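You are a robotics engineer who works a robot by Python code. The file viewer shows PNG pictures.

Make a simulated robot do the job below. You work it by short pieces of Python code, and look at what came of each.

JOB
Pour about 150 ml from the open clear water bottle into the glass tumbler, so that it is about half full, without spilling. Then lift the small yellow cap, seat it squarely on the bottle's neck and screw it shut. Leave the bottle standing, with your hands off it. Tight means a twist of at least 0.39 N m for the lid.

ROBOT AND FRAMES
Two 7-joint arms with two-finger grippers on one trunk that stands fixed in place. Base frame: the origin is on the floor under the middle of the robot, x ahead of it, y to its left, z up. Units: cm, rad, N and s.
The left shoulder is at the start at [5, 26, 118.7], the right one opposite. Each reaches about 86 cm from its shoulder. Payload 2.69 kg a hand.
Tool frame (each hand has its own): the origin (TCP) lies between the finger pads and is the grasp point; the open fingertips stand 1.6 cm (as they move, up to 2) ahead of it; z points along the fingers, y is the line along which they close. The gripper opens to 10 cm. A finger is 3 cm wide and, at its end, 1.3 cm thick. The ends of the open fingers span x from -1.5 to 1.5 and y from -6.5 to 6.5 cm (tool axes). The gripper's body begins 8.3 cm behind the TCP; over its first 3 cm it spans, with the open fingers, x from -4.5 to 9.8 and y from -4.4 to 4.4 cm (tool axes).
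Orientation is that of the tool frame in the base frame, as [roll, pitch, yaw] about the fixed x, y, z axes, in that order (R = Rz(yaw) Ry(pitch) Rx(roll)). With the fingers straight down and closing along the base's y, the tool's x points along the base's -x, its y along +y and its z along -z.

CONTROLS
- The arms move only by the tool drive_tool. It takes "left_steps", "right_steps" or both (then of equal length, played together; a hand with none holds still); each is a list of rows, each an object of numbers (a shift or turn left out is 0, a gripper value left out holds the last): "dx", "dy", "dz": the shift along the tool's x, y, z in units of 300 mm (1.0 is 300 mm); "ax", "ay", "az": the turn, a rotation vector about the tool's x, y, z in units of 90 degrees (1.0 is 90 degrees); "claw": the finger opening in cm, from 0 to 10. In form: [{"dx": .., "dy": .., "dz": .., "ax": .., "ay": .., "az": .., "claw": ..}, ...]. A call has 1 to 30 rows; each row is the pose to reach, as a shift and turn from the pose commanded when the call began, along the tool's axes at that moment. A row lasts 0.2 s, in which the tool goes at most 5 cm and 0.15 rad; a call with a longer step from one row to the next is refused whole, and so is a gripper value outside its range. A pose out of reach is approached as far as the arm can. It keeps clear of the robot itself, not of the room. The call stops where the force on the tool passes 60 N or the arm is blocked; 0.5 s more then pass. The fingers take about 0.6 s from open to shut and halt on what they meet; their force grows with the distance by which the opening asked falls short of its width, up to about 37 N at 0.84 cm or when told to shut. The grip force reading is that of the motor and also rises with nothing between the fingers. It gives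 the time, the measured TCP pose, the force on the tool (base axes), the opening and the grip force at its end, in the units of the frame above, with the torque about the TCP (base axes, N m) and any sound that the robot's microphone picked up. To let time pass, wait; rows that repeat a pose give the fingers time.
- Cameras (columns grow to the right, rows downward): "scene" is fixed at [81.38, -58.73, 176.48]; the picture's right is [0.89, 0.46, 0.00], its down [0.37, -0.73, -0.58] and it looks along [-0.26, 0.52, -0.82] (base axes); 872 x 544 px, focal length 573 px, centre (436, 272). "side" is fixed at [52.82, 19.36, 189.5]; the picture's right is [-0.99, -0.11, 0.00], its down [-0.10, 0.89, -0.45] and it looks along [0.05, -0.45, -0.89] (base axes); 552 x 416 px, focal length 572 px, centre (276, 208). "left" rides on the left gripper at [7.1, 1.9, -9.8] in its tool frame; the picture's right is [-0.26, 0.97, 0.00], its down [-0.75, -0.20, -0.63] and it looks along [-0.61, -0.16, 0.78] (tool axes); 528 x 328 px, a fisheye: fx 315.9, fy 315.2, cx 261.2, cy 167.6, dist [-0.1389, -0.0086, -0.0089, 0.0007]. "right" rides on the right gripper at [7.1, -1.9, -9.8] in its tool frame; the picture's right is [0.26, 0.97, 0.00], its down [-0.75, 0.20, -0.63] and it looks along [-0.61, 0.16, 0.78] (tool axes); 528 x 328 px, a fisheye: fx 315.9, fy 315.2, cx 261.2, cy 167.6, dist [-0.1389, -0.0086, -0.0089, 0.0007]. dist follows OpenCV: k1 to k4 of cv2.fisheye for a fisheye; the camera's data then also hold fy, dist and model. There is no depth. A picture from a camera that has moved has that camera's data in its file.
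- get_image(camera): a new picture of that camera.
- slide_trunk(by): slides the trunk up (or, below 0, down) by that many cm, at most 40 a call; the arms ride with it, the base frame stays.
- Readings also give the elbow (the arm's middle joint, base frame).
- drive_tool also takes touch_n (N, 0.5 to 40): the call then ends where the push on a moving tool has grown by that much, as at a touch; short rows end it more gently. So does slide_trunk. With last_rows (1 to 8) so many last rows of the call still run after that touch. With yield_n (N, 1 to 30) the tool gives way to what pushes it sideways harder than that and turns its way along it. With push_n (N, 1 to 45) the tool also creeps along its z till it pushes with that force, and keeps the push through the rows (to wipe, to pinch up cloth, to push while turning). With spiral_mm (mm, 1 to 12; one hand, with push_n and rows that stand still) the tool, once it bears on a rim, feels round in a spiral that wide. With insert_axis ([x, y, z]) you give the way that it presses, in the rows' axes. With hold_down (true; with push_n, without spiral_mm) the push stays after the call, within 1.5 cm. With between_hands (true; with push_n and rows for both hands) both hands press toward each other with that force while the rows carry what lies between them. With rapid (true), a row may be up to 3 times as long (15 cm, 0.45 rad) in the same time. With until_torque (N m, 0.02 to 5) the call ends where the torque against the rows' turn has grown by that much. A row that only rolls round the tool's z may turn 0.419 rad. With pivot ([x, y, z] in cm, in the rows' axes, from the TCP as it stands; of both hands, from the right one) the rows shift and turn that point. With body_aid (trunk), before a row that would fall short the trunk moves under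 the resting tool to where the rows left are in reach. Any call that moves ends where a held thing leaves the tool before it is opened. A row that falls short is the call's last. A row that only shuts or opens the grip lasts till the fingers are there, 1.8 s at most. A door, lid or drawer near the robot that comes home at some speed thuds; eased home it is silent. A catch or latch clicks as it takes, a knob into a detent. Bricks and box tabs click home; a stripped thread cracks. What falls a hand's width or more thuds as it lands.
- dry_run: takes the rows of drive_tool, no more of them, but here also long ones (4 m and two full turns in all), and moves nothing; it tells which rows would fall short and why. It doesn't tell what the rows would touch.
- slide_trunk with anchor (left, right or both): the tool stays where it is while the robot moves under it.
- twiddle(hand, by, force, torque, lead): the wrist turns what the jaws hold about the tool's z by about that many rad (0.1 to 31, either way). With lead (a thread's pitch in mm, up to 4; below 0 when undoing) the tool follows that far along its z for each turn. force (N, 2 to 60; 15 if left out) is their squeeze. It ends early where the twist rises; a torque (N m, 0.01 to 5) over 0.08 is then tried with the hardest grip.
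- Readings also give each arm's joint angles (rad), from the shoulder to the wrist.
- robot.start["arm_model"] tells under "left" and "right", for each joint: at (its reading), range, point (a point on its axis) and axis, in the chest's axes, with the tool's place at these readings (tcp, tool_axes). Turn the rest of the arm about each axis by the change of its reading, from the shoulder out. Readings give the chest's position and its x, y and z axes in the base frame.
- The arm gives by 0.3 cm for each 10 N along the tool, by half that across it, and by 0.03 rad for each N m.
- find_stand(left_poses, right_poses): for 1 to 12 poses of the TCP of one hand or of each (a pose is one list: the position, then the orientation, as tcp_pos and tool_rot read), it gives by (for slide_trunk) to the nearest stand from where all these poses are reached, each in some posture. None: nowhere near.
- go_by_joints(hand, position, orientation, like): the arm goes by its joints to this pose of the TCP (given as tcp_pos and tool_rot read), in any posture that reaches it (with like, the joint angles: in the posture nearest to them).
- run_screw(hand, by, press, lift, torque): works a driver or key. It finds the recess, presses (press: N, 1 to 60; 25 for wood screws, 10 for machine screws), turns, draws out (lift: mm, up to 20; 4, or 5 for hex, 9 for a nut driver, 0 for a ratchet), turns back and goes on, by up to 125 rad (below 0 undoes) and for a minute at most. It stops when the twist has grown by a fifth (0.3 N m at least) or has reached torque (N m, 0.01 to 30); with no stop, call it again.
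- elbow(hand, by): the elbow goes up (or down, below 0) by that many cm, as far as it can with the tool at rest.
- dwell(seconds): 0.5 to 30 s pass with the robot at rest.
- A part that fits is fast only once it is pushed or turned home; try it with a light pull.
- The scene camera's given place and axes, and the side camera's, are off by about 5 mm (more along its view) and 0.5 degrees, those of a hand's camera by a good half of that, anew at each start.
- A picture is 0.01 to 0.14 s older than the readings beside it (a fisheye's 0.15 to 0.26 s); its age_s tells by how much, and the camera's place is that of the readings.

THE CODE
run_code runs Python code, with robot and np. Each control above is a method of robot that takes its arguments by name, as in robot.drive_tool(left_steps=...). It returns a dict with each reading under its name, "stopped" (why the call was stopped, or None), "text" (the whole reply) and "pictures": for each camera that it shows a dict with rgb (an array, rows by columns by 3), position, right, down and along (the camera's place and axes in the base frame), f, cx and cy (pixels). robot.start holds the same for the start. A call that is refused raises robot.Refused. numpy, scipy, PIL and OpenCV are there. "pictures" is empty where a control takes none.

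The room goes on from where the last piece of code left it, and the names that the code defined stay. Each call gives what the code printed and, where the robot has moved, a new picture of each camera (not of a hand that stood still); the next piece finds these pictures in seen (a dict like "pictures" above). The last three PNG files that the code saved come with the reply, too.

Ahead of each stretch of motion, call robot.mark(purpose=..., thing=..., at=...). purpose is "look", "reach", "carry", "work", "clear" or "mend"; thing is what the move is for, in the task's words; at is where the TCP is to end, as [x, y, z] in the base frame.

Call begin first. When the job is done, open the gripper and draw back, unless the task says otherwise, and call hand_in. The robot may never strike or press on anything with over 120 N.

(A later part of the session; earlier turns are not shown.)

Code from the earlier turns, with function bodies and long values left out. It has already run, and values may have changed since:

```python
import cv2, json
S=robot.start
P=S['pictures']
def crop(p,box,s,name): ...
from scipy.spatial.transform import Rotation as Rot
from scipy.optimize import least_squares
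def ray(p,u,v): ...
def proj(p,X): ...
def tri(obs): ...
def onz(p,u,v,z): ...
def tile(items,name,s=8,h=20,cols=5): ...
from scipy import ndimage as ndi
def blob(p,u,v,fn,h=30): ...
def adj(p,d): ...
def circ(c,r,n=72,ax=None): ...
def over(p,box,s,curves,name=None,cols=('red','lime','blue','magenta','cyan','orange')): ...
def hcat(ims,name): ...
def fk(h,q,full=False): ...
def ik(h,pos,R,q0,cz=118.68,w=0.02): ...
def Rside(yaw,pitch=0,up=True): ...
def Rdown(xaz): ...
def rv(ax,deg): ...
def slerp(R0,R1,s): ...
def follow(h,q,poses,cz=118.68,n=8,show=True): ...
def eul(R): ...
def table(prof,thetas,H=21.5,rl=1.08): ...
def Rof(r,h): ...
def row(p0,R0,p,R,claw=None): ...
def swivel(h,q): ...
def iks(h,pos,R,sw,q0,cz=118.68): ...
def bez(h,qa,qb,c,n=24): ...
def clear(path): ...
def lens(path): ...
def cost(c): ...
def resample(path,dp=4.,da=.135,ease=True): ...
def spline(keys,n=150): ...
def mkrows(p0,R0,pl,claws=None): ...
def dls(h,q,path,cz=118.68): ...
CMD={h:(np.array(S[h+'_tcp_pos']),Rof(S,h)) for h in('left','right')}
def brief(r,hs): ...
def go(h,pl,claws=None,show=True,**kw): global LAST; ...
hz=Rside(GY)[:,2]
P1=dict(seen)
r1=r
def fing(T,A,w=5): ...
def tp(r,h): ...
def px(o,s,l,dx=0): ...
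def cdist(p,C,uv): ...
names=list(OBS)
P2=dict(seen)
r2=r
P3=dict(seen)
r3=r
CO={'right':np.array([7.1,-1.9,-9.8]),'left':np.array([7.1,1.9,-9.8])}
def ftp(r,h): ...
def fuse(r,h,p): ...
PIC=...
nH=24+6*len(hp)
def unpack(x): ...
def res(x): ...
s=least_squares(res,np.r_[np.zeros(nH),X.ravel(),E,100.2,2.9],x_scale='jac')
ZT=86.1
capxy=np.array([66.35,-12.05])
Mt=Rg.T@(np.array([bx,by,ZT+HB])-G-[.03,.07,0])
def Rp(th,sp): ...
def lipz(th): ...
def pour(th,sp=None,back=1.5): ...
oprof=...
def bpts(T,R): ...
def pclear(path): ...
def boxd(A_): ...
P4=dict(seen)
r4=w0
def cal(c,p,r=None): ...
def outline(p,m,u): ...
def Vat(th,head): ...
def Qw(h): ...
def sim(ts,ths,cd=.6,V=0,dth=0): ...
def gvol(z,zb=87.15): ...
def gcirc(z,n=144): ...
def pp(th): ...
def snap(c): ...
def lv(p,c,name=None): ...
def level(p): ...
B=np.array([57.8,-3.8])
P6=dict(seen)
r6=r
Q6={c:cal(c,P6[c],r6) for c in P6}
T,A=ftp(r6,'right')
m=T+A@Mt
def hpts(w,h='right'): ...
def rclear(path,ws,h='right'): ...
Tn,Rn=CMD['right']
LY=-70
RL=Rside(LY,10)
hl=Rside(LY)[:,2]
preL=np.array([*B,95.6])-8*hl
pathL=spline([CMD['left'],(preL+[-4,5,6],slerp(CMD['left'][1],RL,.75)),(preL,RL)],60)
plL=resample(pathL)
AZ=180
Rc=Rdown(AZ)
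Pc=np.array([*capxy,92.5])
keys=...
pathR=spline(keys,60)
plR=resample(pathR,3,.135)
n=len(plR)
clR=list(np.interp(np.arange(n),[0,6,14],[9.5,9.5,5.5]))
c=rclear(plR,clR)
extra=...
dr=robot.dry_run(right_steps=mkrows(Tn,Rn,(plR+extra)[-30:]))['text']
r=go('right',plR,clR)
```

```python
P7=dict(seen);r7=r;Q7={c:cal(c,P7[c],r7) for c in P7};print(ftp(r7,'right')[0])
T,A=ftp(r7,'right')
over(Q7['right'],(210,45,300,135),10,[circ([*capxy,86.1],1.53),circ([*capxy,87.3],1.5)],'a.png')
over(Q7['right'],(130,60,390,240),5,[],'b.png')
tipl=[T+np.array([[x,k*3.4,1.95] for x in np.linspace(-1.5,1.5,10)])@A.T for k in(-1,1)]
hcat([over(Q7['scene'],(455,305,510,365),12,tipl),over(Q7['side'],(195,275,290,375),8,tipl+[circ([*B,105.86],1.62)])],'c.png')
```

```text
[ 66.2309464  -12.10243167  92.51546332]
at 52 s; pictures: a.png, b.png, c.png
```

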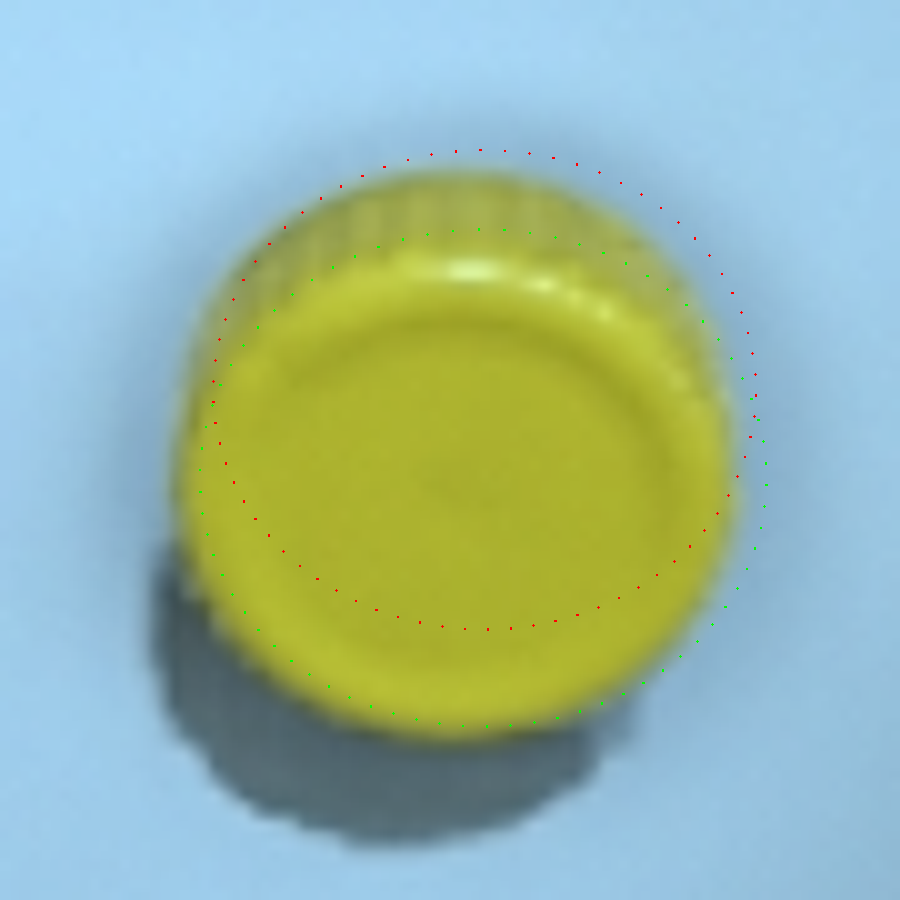

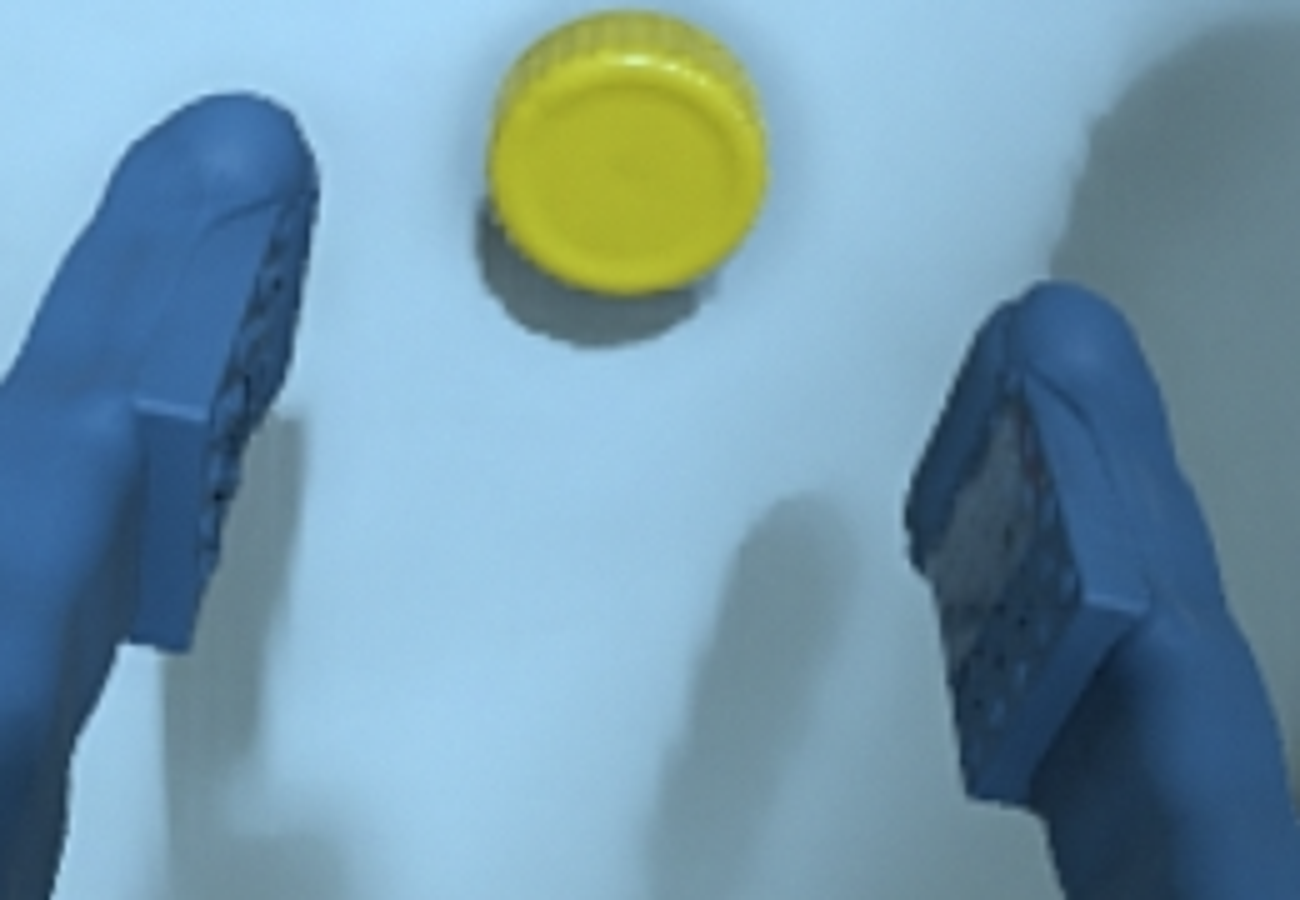

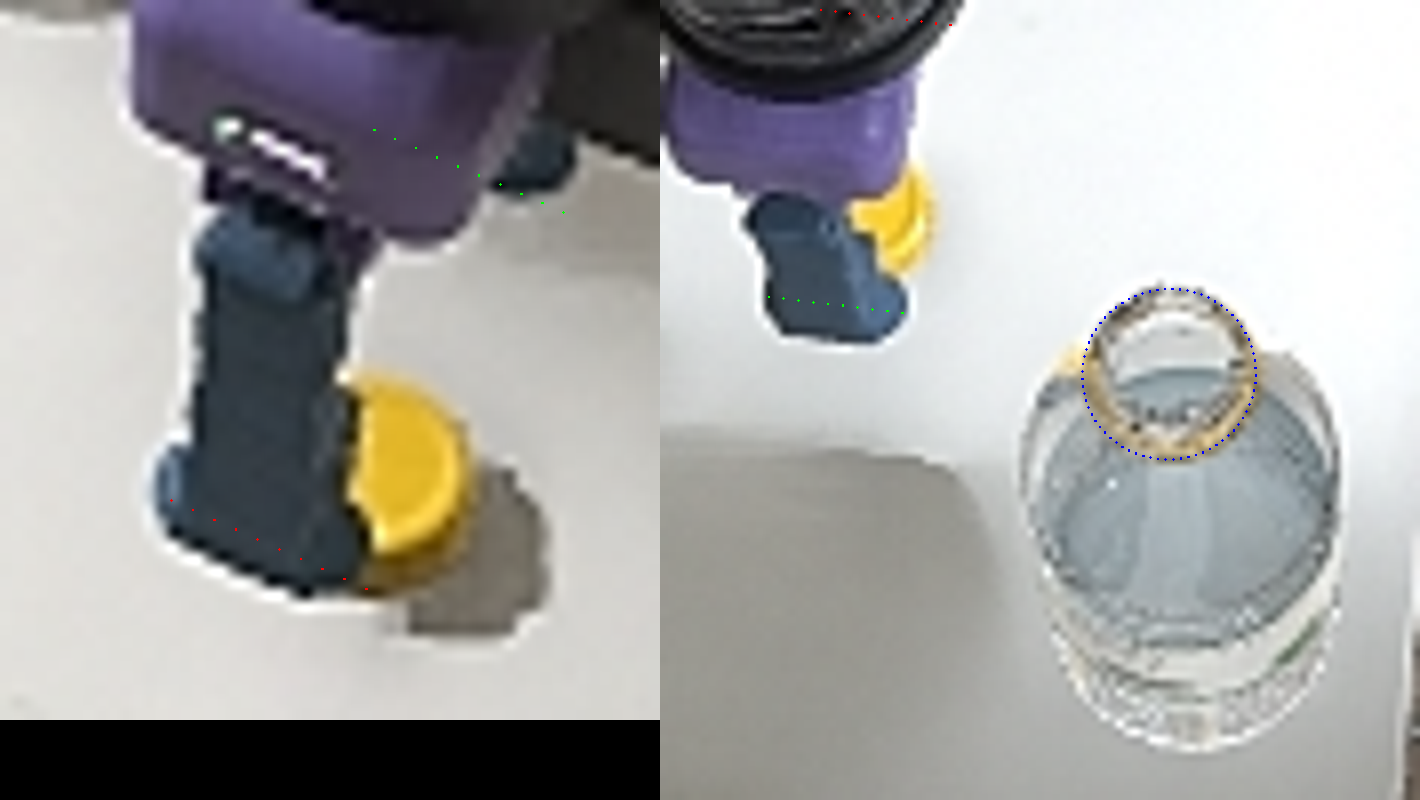

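```python
PAD=[((1,-1),(207,420)),((-1,-1),(188,650)),((1,1),(1085,597)),((-1,1),(965,795))]
CB7=px((210,45),10,[(215,290),(270,228),(350,187),(450,170),(550,185),(630,228),(690,295)])
CT7=px((210,45),10,[(173,490),(190,580),(240,660),(330,720),(450,742),(570,720),(660,660),(720,575),(738,490)])
CB4=px((240,270),10,[(410,160),(480,190),(535,245),(565,315),(571,380),(555,450),(515,500)])
CT4=px((240,270),10,[(260,192),(200,222),(162,290),(156,360),(175,440),(220,500),(290,535)])
PIC['r7']=('right',fuse(r7,'right',P7['right']));PIC['r4']=('right',fuse(r4,'right',P4['right']))
x0=np.r_[s.x[:nH],np.zeros(12),s.x[nH:],1.25,2.5,-2,1.53,87.2]
hp=['right','r1','left','r2','r3','r7','r4'];nH=24+6*len(hp)
def toolcam(h,Dh):
    p=dict(P[h]);T,A=tp(S,h)
    p['position']=CO[h].copy()
    for k in('right','down','along'):
        v=np.mean([tp(r_,h)[1].T@p_[h][k] for r_,p_ in ([(S,P),(r1,P1),(r2,P2),(r3,P3),(r4,P4),(r6,P6),(r7,P7)] if h=='right' else [(S,P)])],0);p[k]=v/np.linalg.norm(v)
    return adj(p,Dh)
TC0=toolcam('right',np.zeros(6));TC0['cx']-=.5;TC0['cy']-=.5
def res2(x):
    Dd,N,Q,X,E=unpack(x);r=list(res(x));tc=adj(TC0,Dd['right']);c=X[names.index('cap')]
    for (sx,sy),uv in PAD: r+=list((proj(tc,E[10:13]*[sx,sy,1])[0]-px((130,60),5,[uv])[0])/.6)
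    for sg,uv in [(-1,(110.9,296.3)),(1,(393.8,322.5))]: r+=list((proj(tc,E[5:8]*[1,sg,1])[0]-uv)/1.)
    for n,cb,ct in [('r7',CB7,CT7),('r4',CB4,CT4)]:
        r+=list(cdist(Q[n],circ([c[0],c[1],X[0,2]],E[13]),cb)/.7)+list(cdist(Q[n],circ([c[0],c[1],E[14]],E[13]-.03),ct)/(.7 if n=='r7' else 1.5))
    return np.array(r)
s2=least_squares(res2,x0,x_scale='jac')
D,N,Q,X,E=unpack(s2.x);print(s2.cost,len(s2.fun),{c:D[c].round(4).tolist() for c in D},{c:N[c].round(3).tolist() for c in N})
cov=np.sqrt(np.diag(np.linalg.inv(s2.jac.T@s2.jac)))
for j,n in enumerate(names):print(n,X[j].round(2),cov[nH+3*j:nH+3+3*j].round(2))
print(E.round(2),cov[-15:].round(2))
TC=adj(TC0,D['right'])
zt=ftp(r7,'right')[0][2]-X[0,2];hc=E[14]-X[0,2]
f_=least_squares(lambda v:np.r_[cdist(TC,circ([v[0],v[1],zt],v[2]),CB7),cdist(TC,circ([v[0],v[1],zt-hc],v[2]-.03),CT7)],[0,0,1.53]);print('cap in tool',f_.x,zt,hc,f_.fun.round(1))
```

```text
45.08976480427423 283 {'scene': [-0.6031, -0.172, 0.0556, 0.0024, 0.0001, 0.0065], 'side': [0.0595, -0.2662, -0.1566, 0.0022, -0.0003, -0.0035], 'right': [0.2104, 0.1803, 0.0512, -0.0046, 0.0016, 0.0027], 'left': [-0.092, 0.036, -0.3178, -0.0028, 0.0, 0.0002]} {'right': [0.01, 0.015, -0.016, -0.001, 0.001, 0.0], 'r1': [-0.024, 0.056, 0.019, -0.002, -0.001, -0.002], 'left': [-0.007, 0.003, -0.009, -0.001, 0.0, 0.0], 'r2': [0.001, -0.057, -0.012, 0.001, 0.0, 0.001], 'r3': [0.01, -0.022, 0.001, 0.001, 0.0, 0.001], 'r7': [0.031, -0.029, -0.01, 0.0, 0.001, 0.0], 'r4': [-0.015, 0.003, 0.002, -0.0, -0.0, 0.0]}
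FR [ 52.89 -54.01  86.14] [0.11 0.15 0.09]
FL [52.66 25.67 86.13] [0.1  0.16 0.1 ]
BL [97.51 25.91 86.14] [0.2  0.22 0.1 ]
lab [ 71.82 -34.11  92.5 ] [0.07 0.08 0.12]
dis [67.12 11.88 87.91] [0.09 0.09 0.14]
T [67.18  6.47 88.19] [0.12 0.12 0.23]
cap [ 66.42 -12.13  87.36] [0.05 0.05 0.12]
rim [ 84.92 -26.3   95.13] [0.09 0.08 0.14]
ring [ 56.3   -6.46 105.9 ] [0.05 0.06 0.12]
desk [19.35 33.21 74.58] [0.21 0.35 0.28]
handle [ 50.08 -22.4   75.88] [0.14 0.16 0.38]
[ 56.29  -6.49   3.23  97.34  92.67   1.32   3.2   -7.66 100.1    2.87
   1.04   2.96  -2.06   1.53  87.31] [0.04 0.06 0.03 0.08 0.08 0.07 0.04 0.08 0.08 0.04 0.02 0.03 0.06 0.02
 0.11]
cap in tool [-0.19786267 -0.05103842  1.53286308] 6.378909938885911 1.1755983002884847 [-0.3 -0.4 -0.   0.1  0.1  0.2  0.3  0.4  0.3 -0.1 -0.2  0.  -0.   0.2
 -0.1 -0.4]
at 52 s; pictures: none, as the robot has not moved
```

```python
T,A=ftp(r7,'right');Af=fk('right',r7['right_joint angles'])[1];print(np.degrees(Rot.from_matrix(Af@Rc.T).as_rotvec()))
CMD['right']=(T,slerp(A,Rot.from_matrix(Af).as_matrix(),.5))
Cg=T+A@[-.2,-.05,4.28];print(Cg)
robot.mark(purpose='reach',thing='yellow cap',at=Cg.round(1).tolist())
hh=[3.9,3.0,2.0,1.1,.55,.25,.1,0]
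r=go('right',[(Cg+[0,0,h_],Rc) for h_ in hh],[5.3,5,4.6,4.2,4,4,4,4],touch_n=3)
```

```text
[ 0.03188051  0.03975133 -0.56860289]
[ 66.43056843 -12.13917137  88.23531131]
t 54.9 stopped None chest 118.62 {}
  right {'tcp_pos': [66.55, -12.12, 88.34], 'tool_rot': [3.139, -0.001, -3.137], 'contact_force': [-0.2, -0.3, -0.2], 'moment': [0.04, 0.0, 0.02], 'opening': 3.91, 'gripper_force': 0.0, 'joint angles': [1.504, 0.021, -1.93, 0.525, -1.286, 1.333, -2.665], 'elbow': [38.04, -24.6, 115.86]}
  off [0.12 0.02 0.1 ] [0.15 0.06 0.26]
at 55 s; pictures: scene, right, side
```

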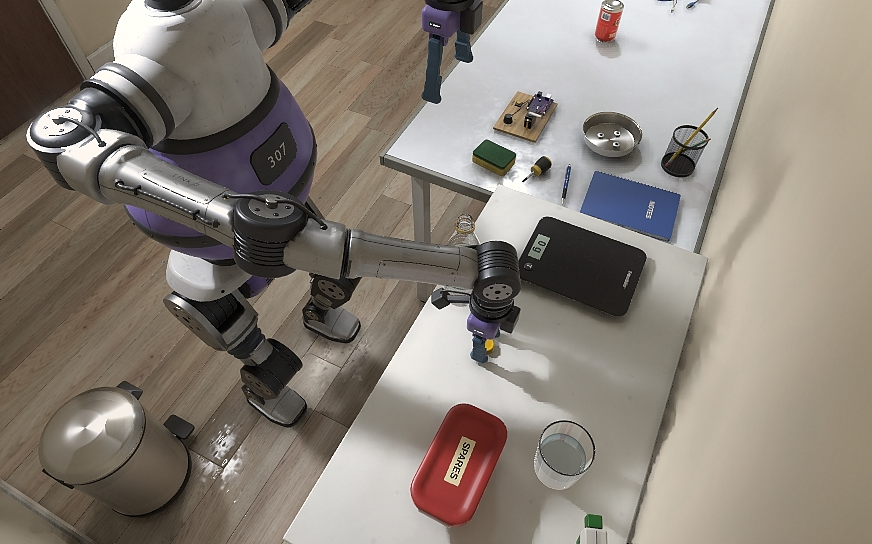

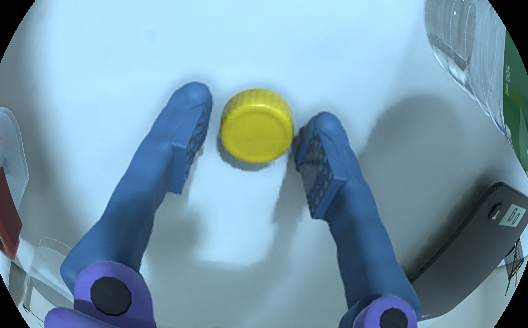

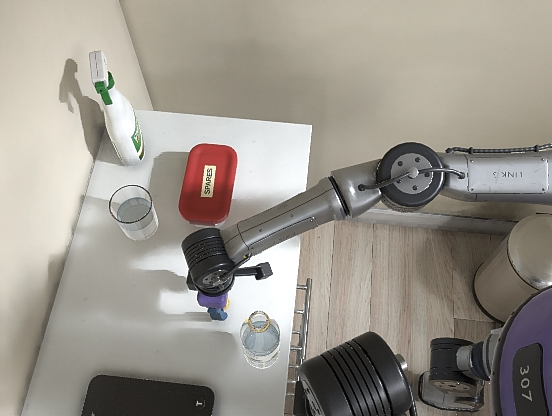

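```python
P8=dict(seen);r8=r;print(ftp(r8,'right')[0])
from scipy.spatial import ConvexHull
def capedge(p,u=257,v=128):
    a=p['rgb'].astype(np.float32);y=cv2.resize((a[...,0]-a[...,2])/(a[...,0]+a[...,2]+30),None,fx=4,fy=4,interpolation=cv2.INTER_CUBIC)
    m=ndi.binary_fill_holes(y>-.02);l,_=ndi.label(m);m=(l==l[v*4,u*4]).astype(np.uint8)
    c=max(cv2.findContours(m,cv2.RETR_EXTERNAL,cv2.CHAIN_APPROX_NONE)[0],key=len)[:,0]
    return (c[::12]+.5)/4
def capsil(v,cam=None,rc=1.53,u=(0,0,1.)):
    u=np.array(u)/np.linalg.norm(u);c=np.array(v[:3])
    C=np.r_[circ(c,rc,72,u),circ(c-1.17*u,rc-.03,72,u)];h=ConvexHull(proj(cam or TC,C)).vertices;return C[np.r_[h,h[0]]]
for p_,uv,z_ in [(P7['right'],(255,92),6.4),(P8['right'],(257,128),2.1)]:
    e=capedge(p_,*uv);f_=least_squares(lambda v:cdist(TC,capsil(v),e),[0,0,z_],loss='soft_l1',f_scale=.4);print(f_.x.round(3),np.abs(f_.fun).mean())
def tcp_(p): q=dict(TC);q['rgb']=p['rgb'];return q
over(tcp_(P8['right']),(150,60,370,230),6,[capsil(f_.x)],'a.png')
```

```text
[ 66.50505953 -12.0300605   88.28735615]
[-0.158 -0.054  6.247] 0.1543354664520772
[ 0.221 -0.011  1.885] 0.1944005044662737
at 55 s; pictures: a.png
```

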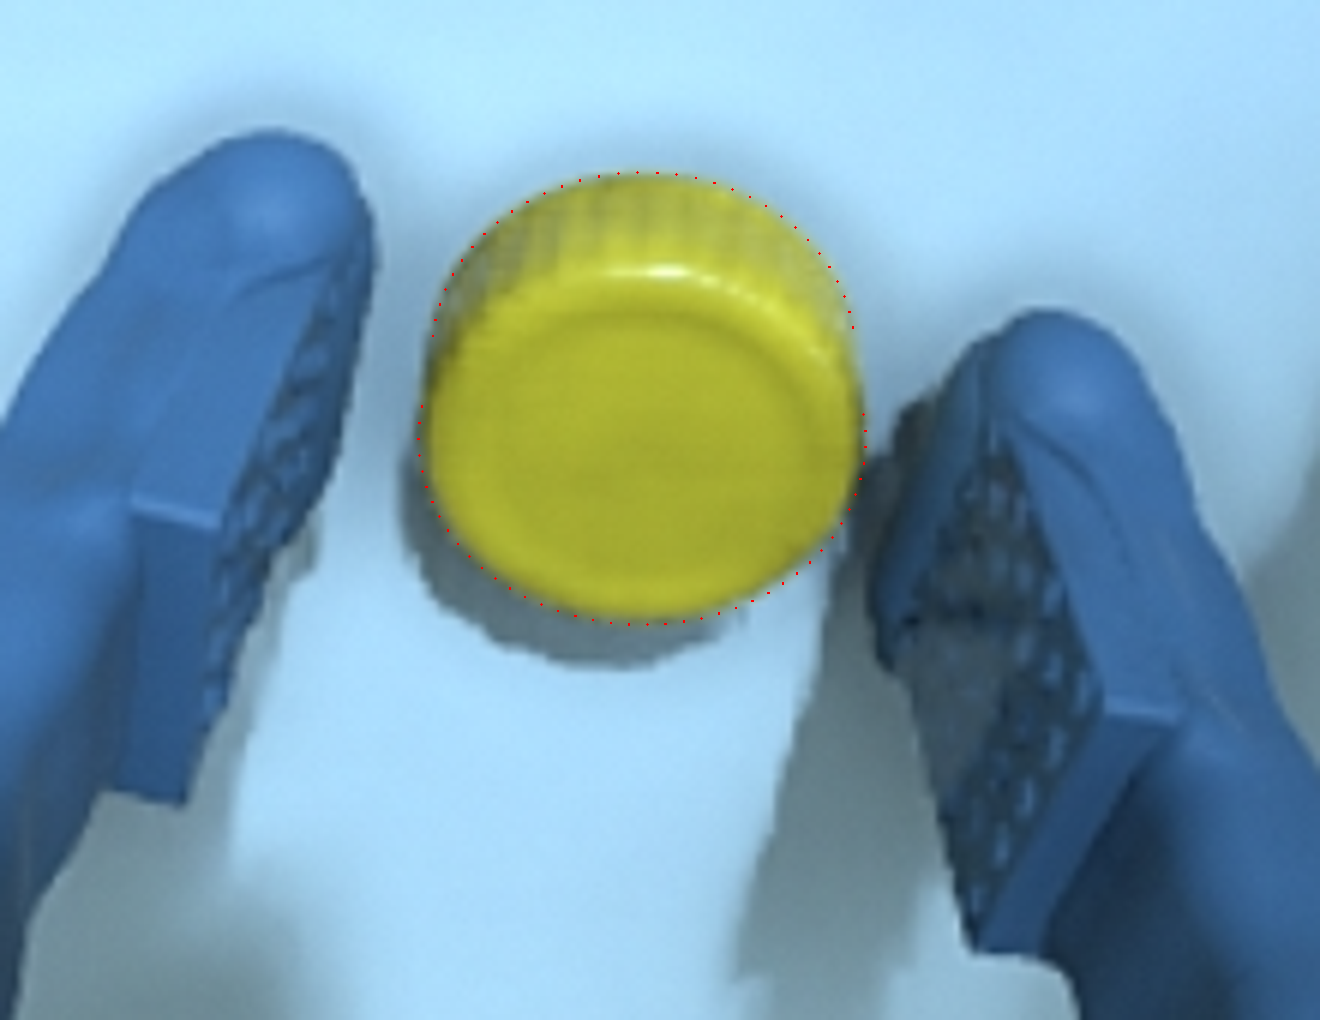

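```python
Cg2=Cg+Rc@[.07,0,.02]
r=go('right',[(Cg2,Rc)]*2,[3.4,2.2]);r9=r
g,p9=snap('right')
over(tcp_(p9),(150,60,370,230),6,[capsil([0,0,2.1])],'a.png')
robot.mark(purpose='reach',thing='water bottle',at=[*B.tolist(),95.0])
r=go('left',plL)
```

```text
t 56.0 stopped None chest 118.62 {}
  right {'tcp_pos': [66.47, -12.03, 88.26], 'tool_rot': [3.14, 0.0, -3.137], 'contact_force': [-0.1, -0.4, 0.2], 'moment': [0.0, 0.01, 0.01], 'opening': 3.14, 'gripper_force': 36.1, 'joint angles': [1.506, 0.026, -1.932, 0.536, -1.286, 1.333, -2.66], 'elbow': [37.93, -25.3, 115.98]}
  off [0.11 0.11 0.04] [0.09 0.   0.26]
t 60.2 stopped None chest 118.65 {}
  left {'tcp_pos': [55.08, 3.77, 95.64], 'tool_rot': [-3.131, -1.389, -1.233], 'contact_force': [0.2, 0.7, 0.3], 'moment': [-0.03, 0.0, 0.0], 'opening': 9.98, 'gripper_force': 0.0, 'joint angles': [1.105, 0.731, -1.508, 1.63, -0.246, 0.291, -1.752], 'elbow': [28.18, 46.57, 107.27]}
  off [0.02 0.05 0.04] [ 0.43  0.04 -0.05]
at 60 s; pictures: scene, right, left, side, a.png
```

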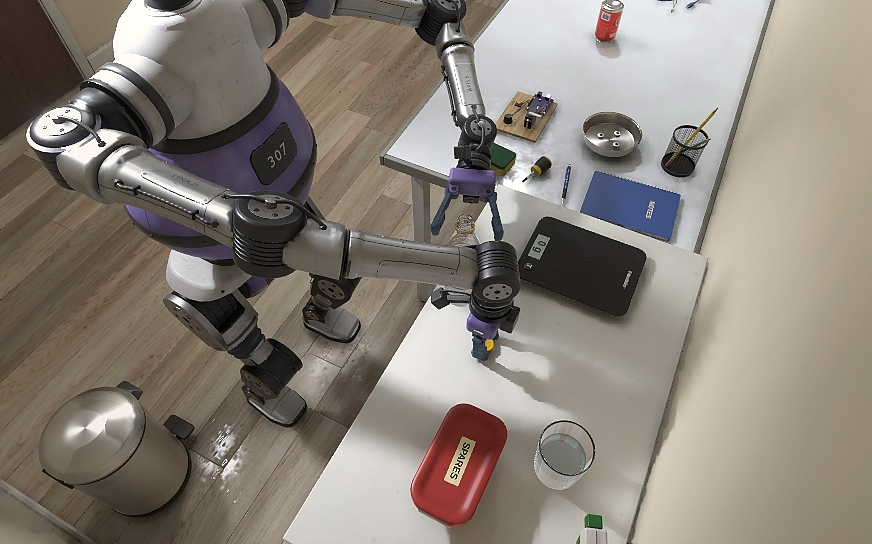

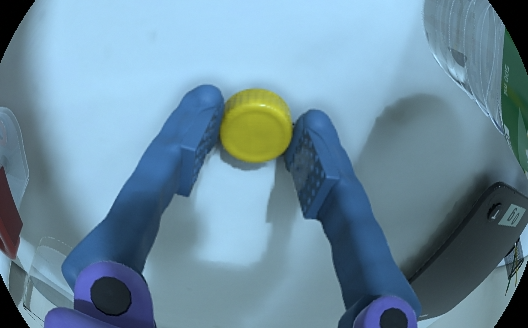

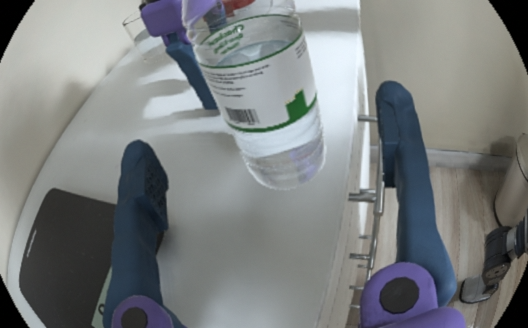

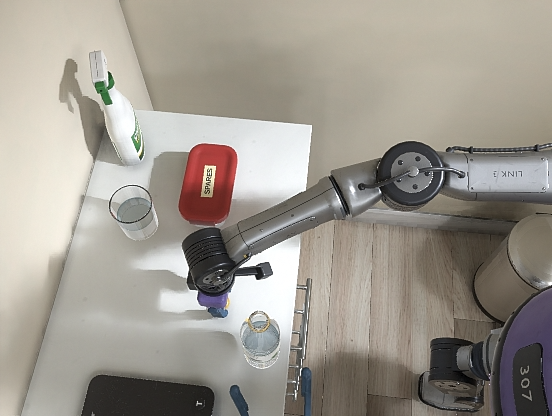

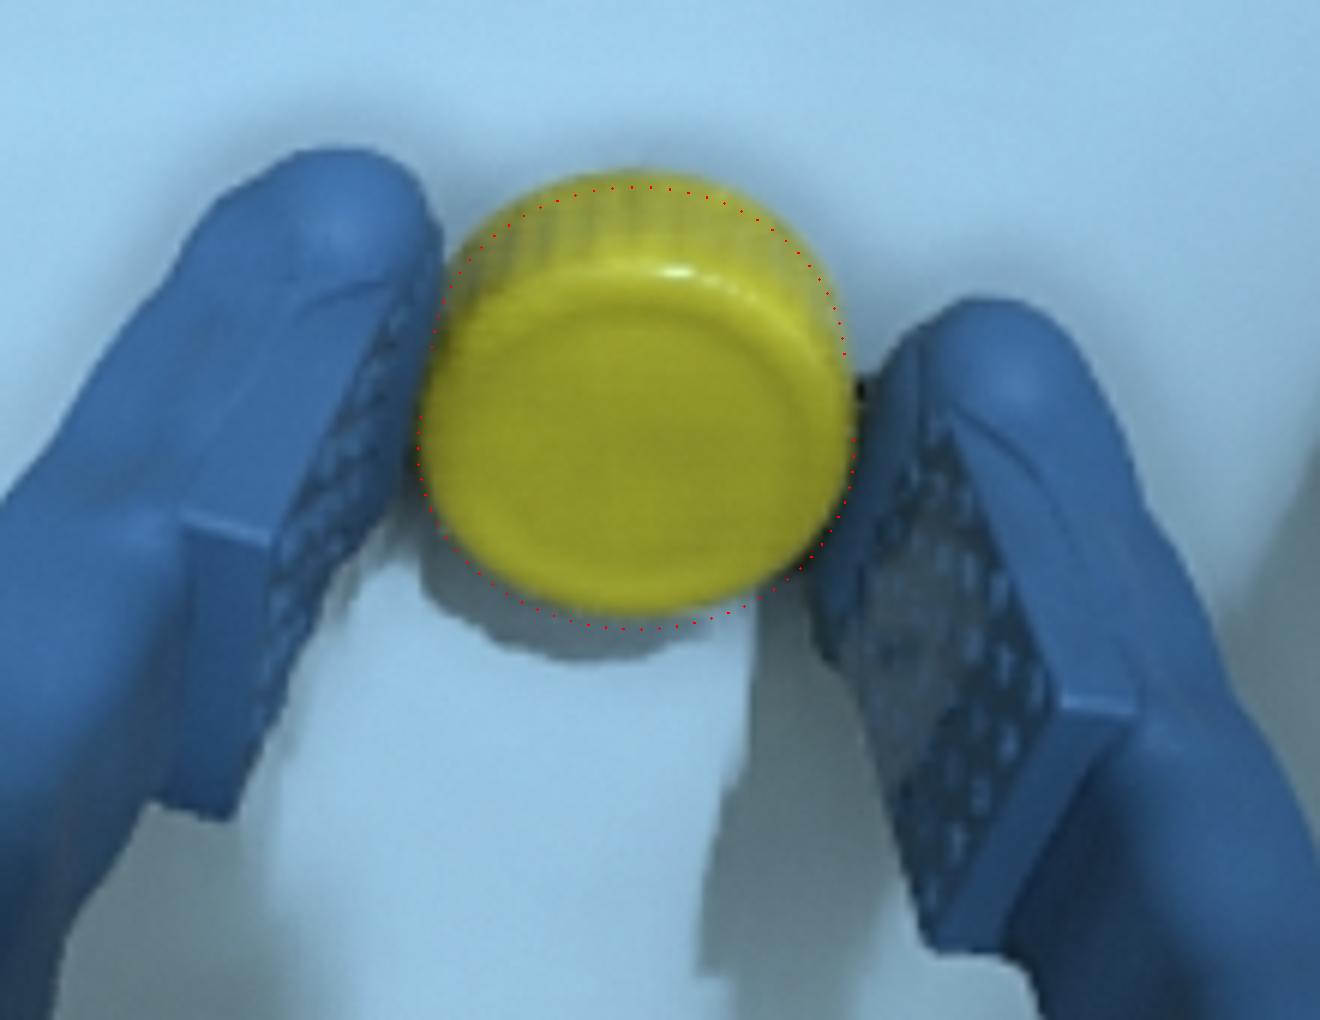

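```python
P10=dict(seen);r10=r;Q10={c:cal(c,P10[c],r10) for c in P10};print(ftp(r10,'left')[0],CMD['left'][0],np.degrees(Rot.from_matrix(fk('left',r10['left_joint angles'])[1]@RL.T).as_rotvec()))
cs=[circ([*B,z],r_) for z,r_ in [(86.8,3.1),(92.67,3.23),(97.34,3.23)]]
over(Q10['left'],(160,0,360,210),5,cs,'a.png')
ns=[circ([*B,105.9],1.62),circ([*B,107.38],1.27)]
hcat([over(Q10['scene'],(440,200,490,250),14,ns),over(Q10['side'],(235,300,285,350),14,ns)],'b.png')
```

```text
[55.10690071  3.80497948 95.61730944] [55.06383885  3.71754097 95.6       ] [ 0.41049427  0.00523037 -0.12157422]
at 60 s; pictures: a.png, b.png
```

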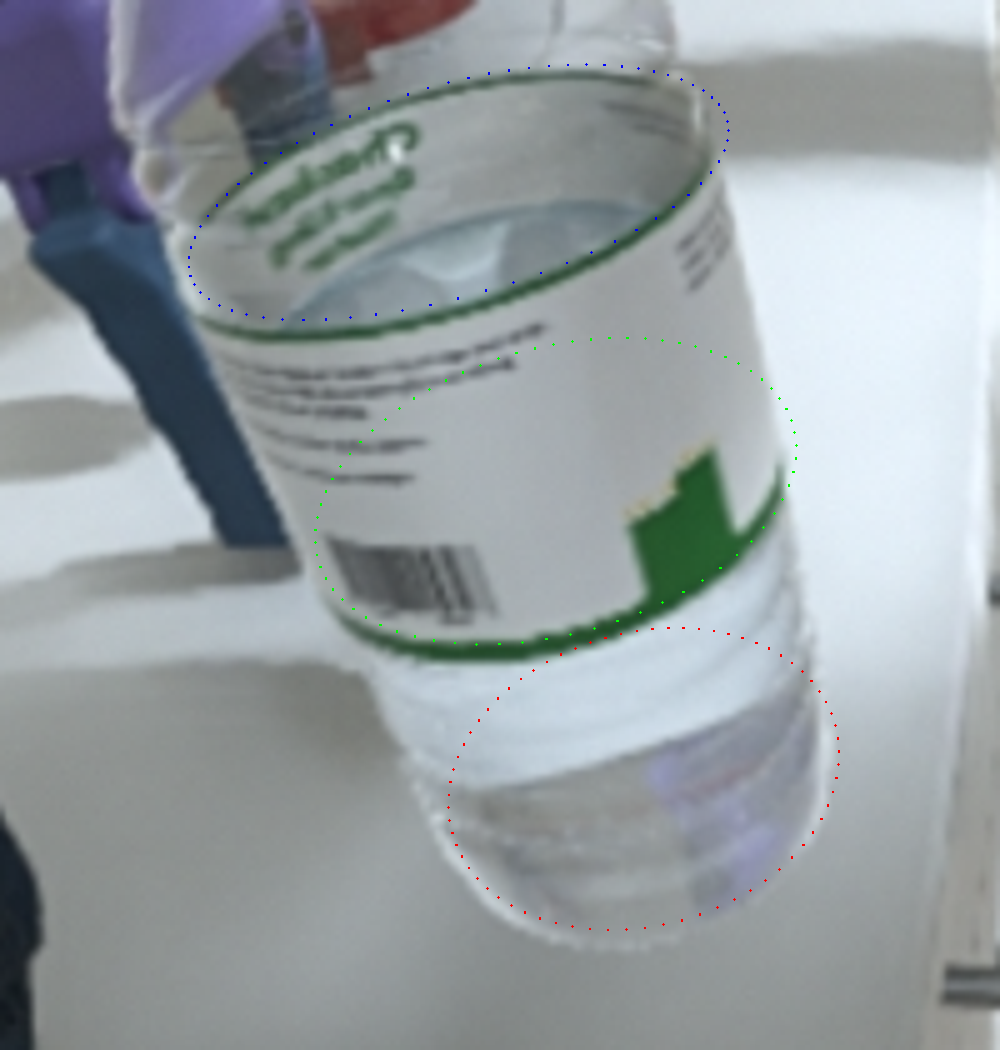

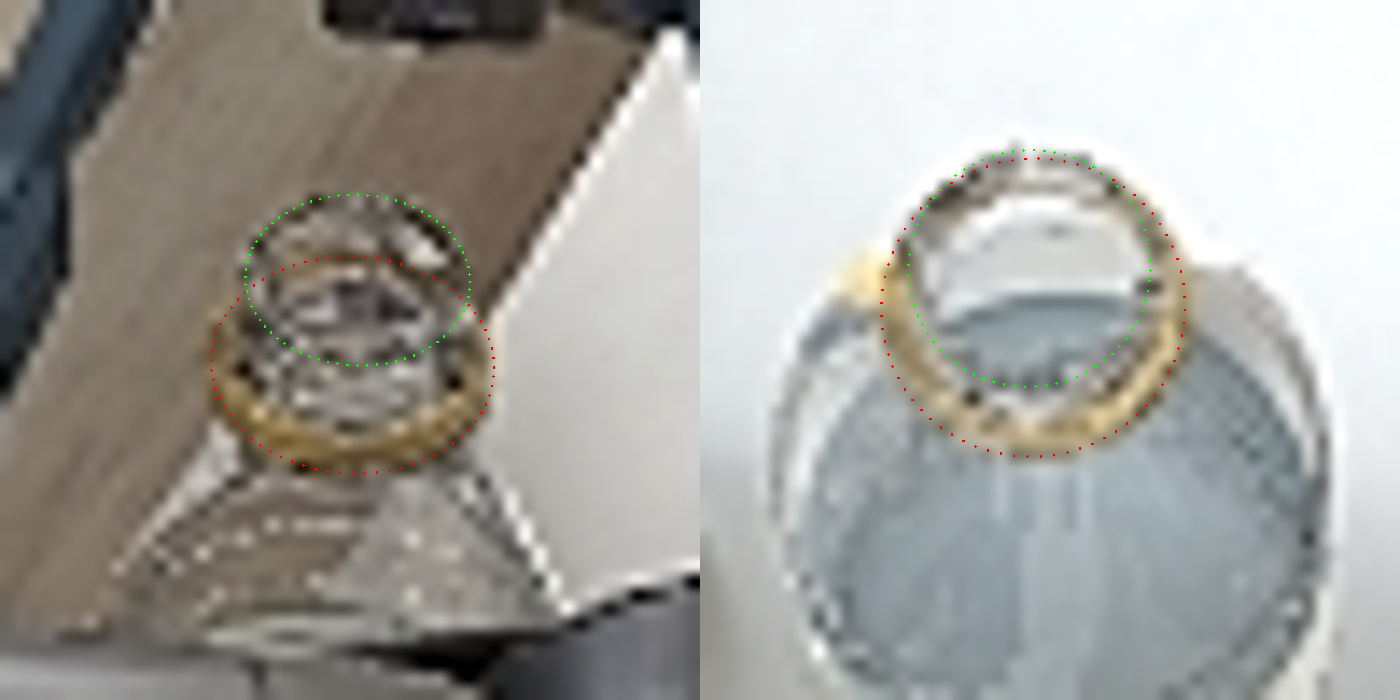

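```python
CMD['left']=(CMD['left'][0]+[.03,.06,0],Rof(r10,'left'))
GL=np.array([*B,95.0])+.25*hl+[.05,.02,0]
robot.mark(purpose='reach',thing='water bottle',at=GL.round(1).tolist())
pl=resample(spline([CMD['left'],(GL,RL)],20),dp=2.2);n=len(pl);pl+=[(GL,RL)]*3
r=go('left',pl,[10]*(n-1)+[8.8,7.2,6.3,5.3])
Rs=Rdown(195);Hv=np.array([*B,115.3])
keys=[CMD['right'],(Cg2+[0,0,6],Rc),(Cg2+[-.2,0,15],Rdown(183)),(np.array([64.3,-10.3,111.5]),Rdown(188)),(np.array([60.5,-6.5,114.8]),Rdown(193)),(Hv,Rs)]
pathR=spline(keys,60);plR=resample(pathR,3);print(rclear(plR,[3.1]*len(plR))[:,0].round(1))
print(robot.dry_run(right_steps=mkrows(*CMD['right'],plR+[(np.array([*B,108.5]),Rdown(195-a)) for a in(0,80,160,240,300,320)]))['text'])
```

```text
t 63.4 stopped None chest 118.66 {}
  left {'tcp_pos': [57.95, -3.98, 95.22], 'tool_rot': [-3.137, -1.399, -1.223], 'contact_force': [1.1, 0.5, 2.5], 'mean force': [0.14, 0.1, 0.97], 'moment': [0.12, -0.13, -0.04], 'opening': 5.97, 'gripper_force': 22.4, 'joint angles': [1.121, 0.494, -1.513, 1.447, -0.272, 0.234, -1.721], 'elbow': [31.91, 39.96, 105.72]}
  off [0.01 0.03 0.22] [-0.13 -0.1   0.19]
[2.4 2.4 3.2 4.2 4.4 5.4 6.3 6.1 5.4 4.9 5.1 5.8 6.1 6.5]
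every row is in reach
at 63 s; pictures: scene, left, side
```

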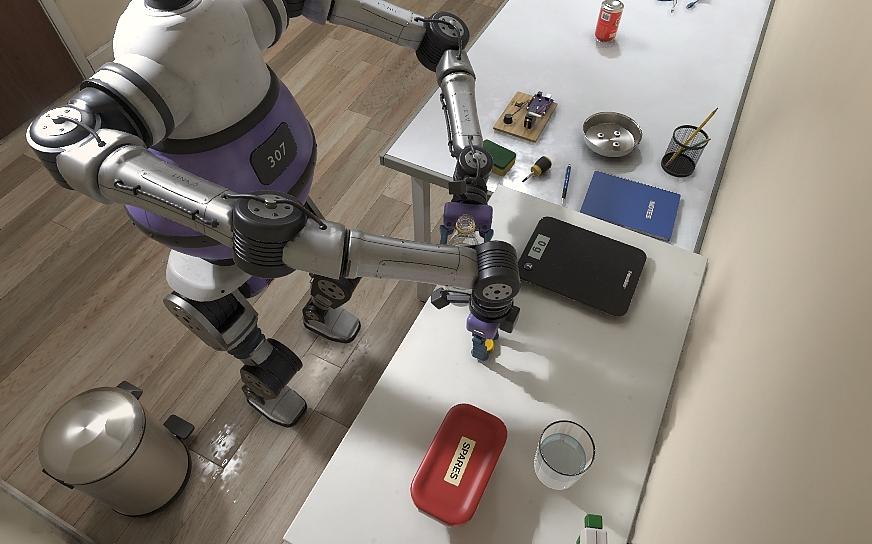

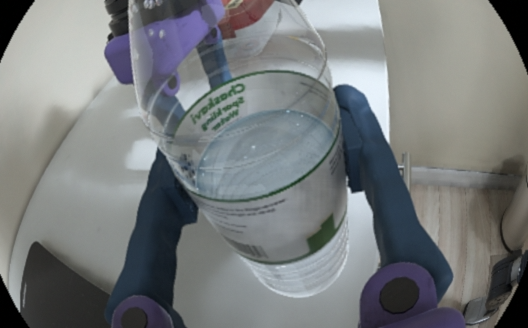

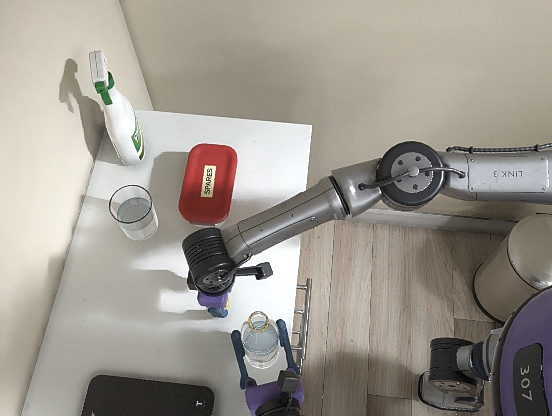

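```python
P11=dict(seen);r11=r;Q11={c:cal(c,P11[c],r11) for c in ('scene','side')}
hcat([over(Q11['scene'],(440,200,490,250),14,ns),over(Q11['side'],(235,300,285,350),14,ns)],'b.png')
robot.mark(purpose='carry',thing='yellow cap',at=[*B.tolist(),108.8])
r=go('right',plR);r12=r
g,p12=snap('right');print(ftp(r12,'right')[0])
over(cal('right',p12,r12),(195,30,325,175),8,ns,'a.png')
```

```text
t 66.6 stopped None chest 118.64 {}
  right {'tcp_pos': [57.62, -3.7, 115.47], 'tool_rot': [-3.142, 0.0, -2.877], 'contact_force': [0.0, -0.8, 0.5], 'moment': [0.0, 0.03, -0.01], 'opening': 3.14, 'gripper_force': 35.8, 'joint angles': [2.004, 0.068, -1.813, 0.942, -1.101, 1.663, -2.56], 'elbow': [35.23, -26.53, 132.25]}
  off [-0.18  0.1   0.17] [0.02 0.01 0.16]
[ 57.65936491  -3.73842865 115.45268476]
at 67 s; pictures: scene, right, side, b.png, a.png
```

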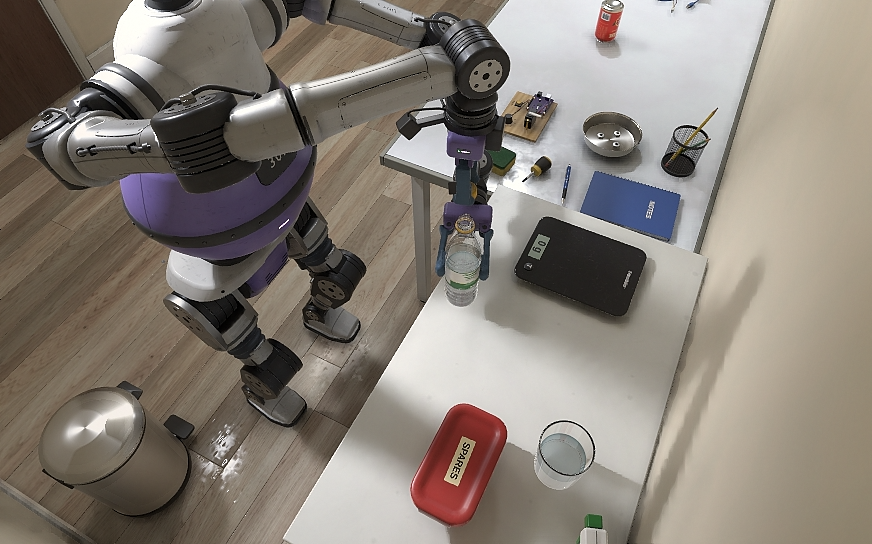

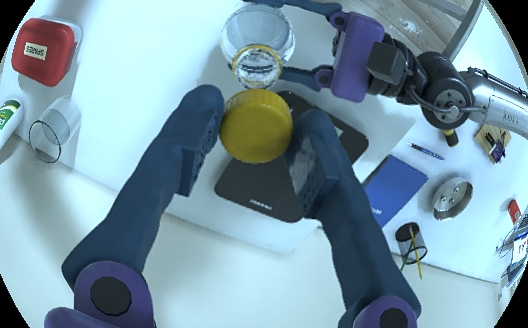

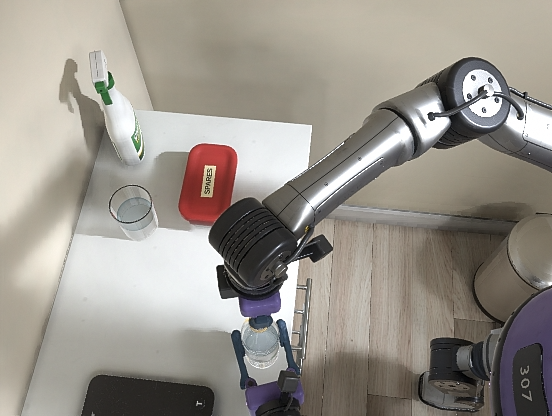

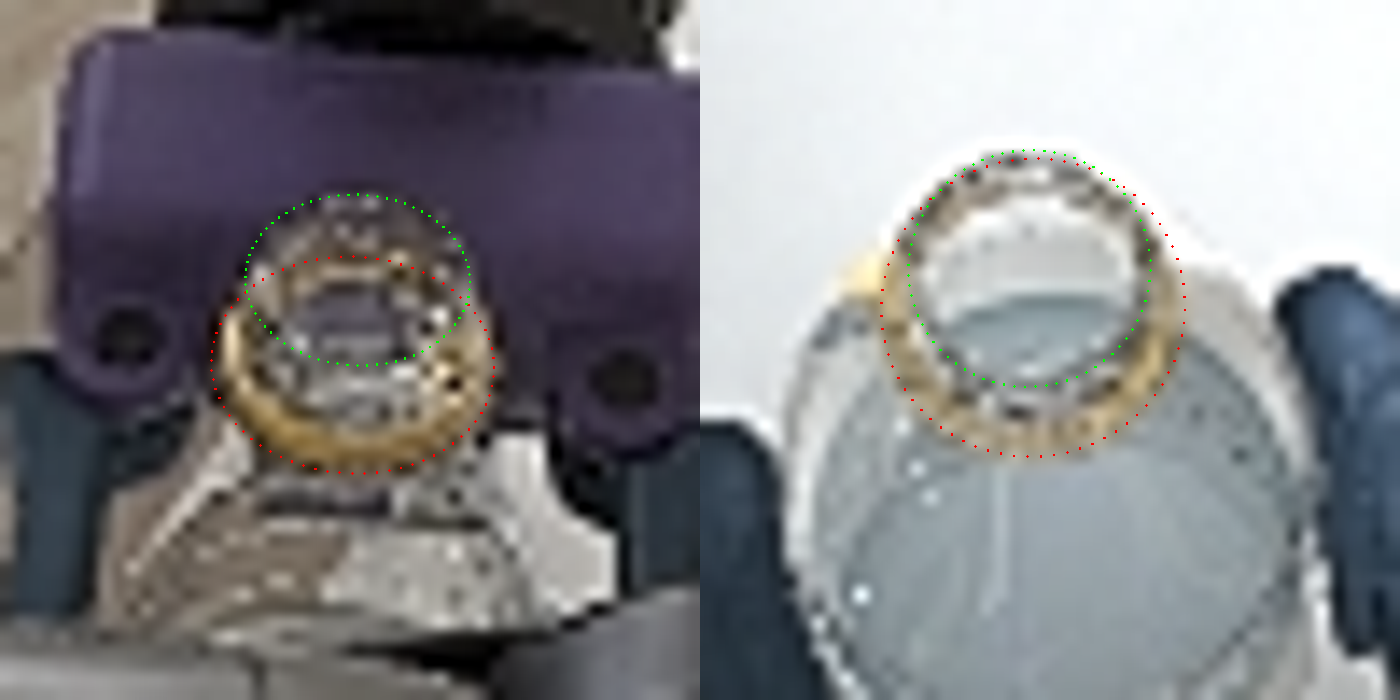

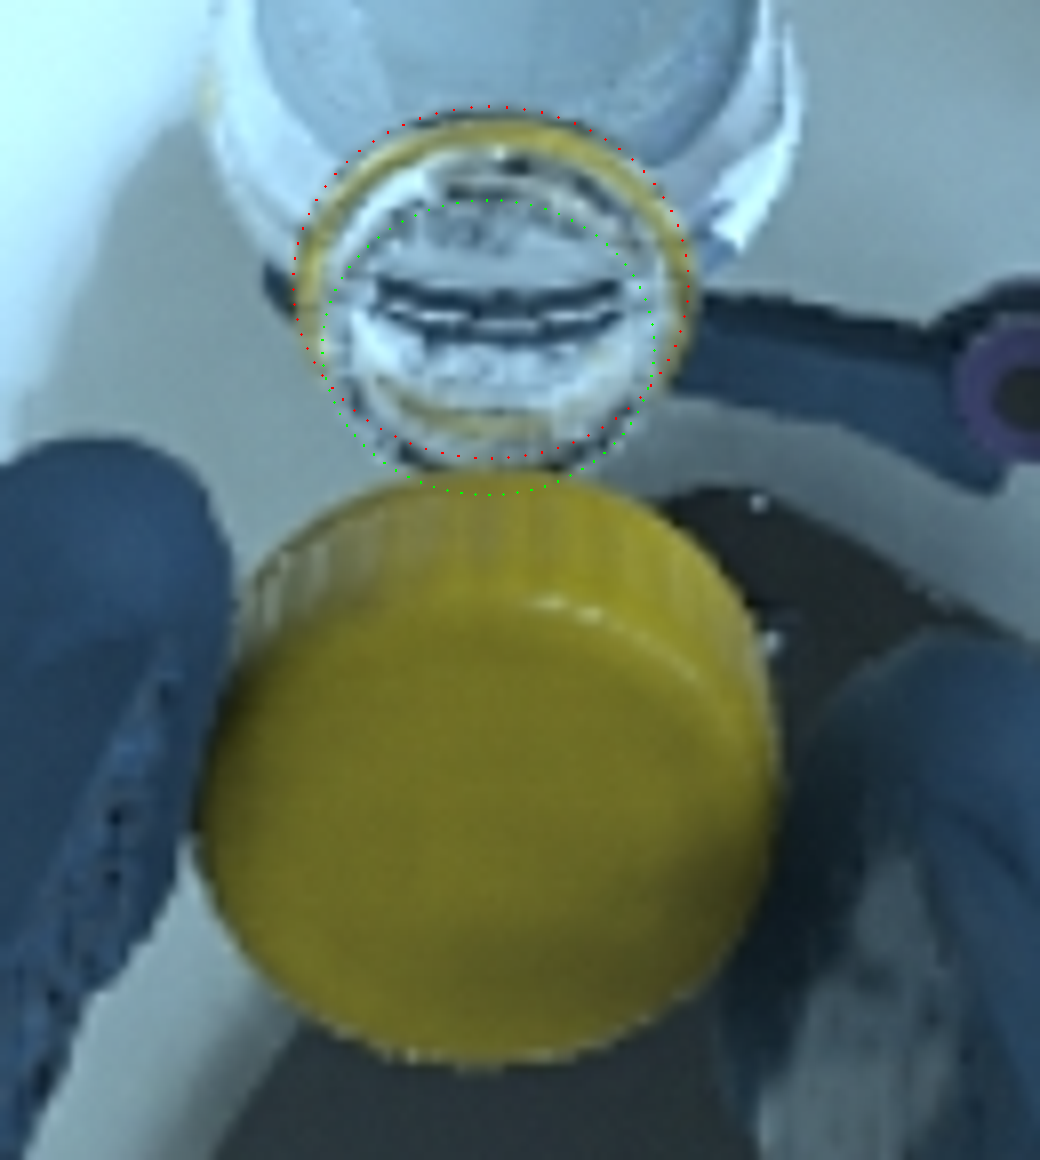

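```python
T,A=ftp(r12,'right');CMD['right']=(T,CMD['right'][1])
H2=np.array([57.95,-3.77,109.95])
pl=[(T+(H2-T)*np.array([min(1,1.6*s_),min(1,1.6*s_),s_]),Rs) for s_ in (.08,.27,.52,.75,.91,.98,1)]
r=go('right',pl);r13=r
g,p13=snap('right');print(ftp(r13,'right')[0]);print([l for l in r['text'].split('\n') if 'allow' in l])
over(cal('right',p13,r13),(205,55,315,175),10,ns,'a.png')
g,ps=snap('scene');T,A=ftp(r13,'right')
over(cal('scene',ps),(435,180,495,250),14,ns+[circ(T+A@[.11,-.02,2.1],1.53)],'b.png')
```

```text
t 68.3 stopped None chest 118.64 {}
  right {'tcp_pos': [58.23, -3.76, 109.84], 'tool_rot': [-3.142, 0.0, -2.877], 'contact_force': [-0.3, -0.5, 0.8], 'moment': [0.0, -0.03, -0.03], 'opening': 3.14, 'gripper_force': 36.0, 'joint angles': [1.925, 0.093, -1.84, 1.016, -1.148, 1.569, -2.531], 'elbow': [36.46, -27.45, 129.58]}
  off [ 0.28  0.01 -0.11] [0.02 0.01 0.16]
[ 58.10990315  -3.77475598 109.8095583 ]
["right joints allow a turn about the tool's z of: [5.76, -0.524]"]
at 68 s; pictures: scene, right, side, a.png, b.png
```

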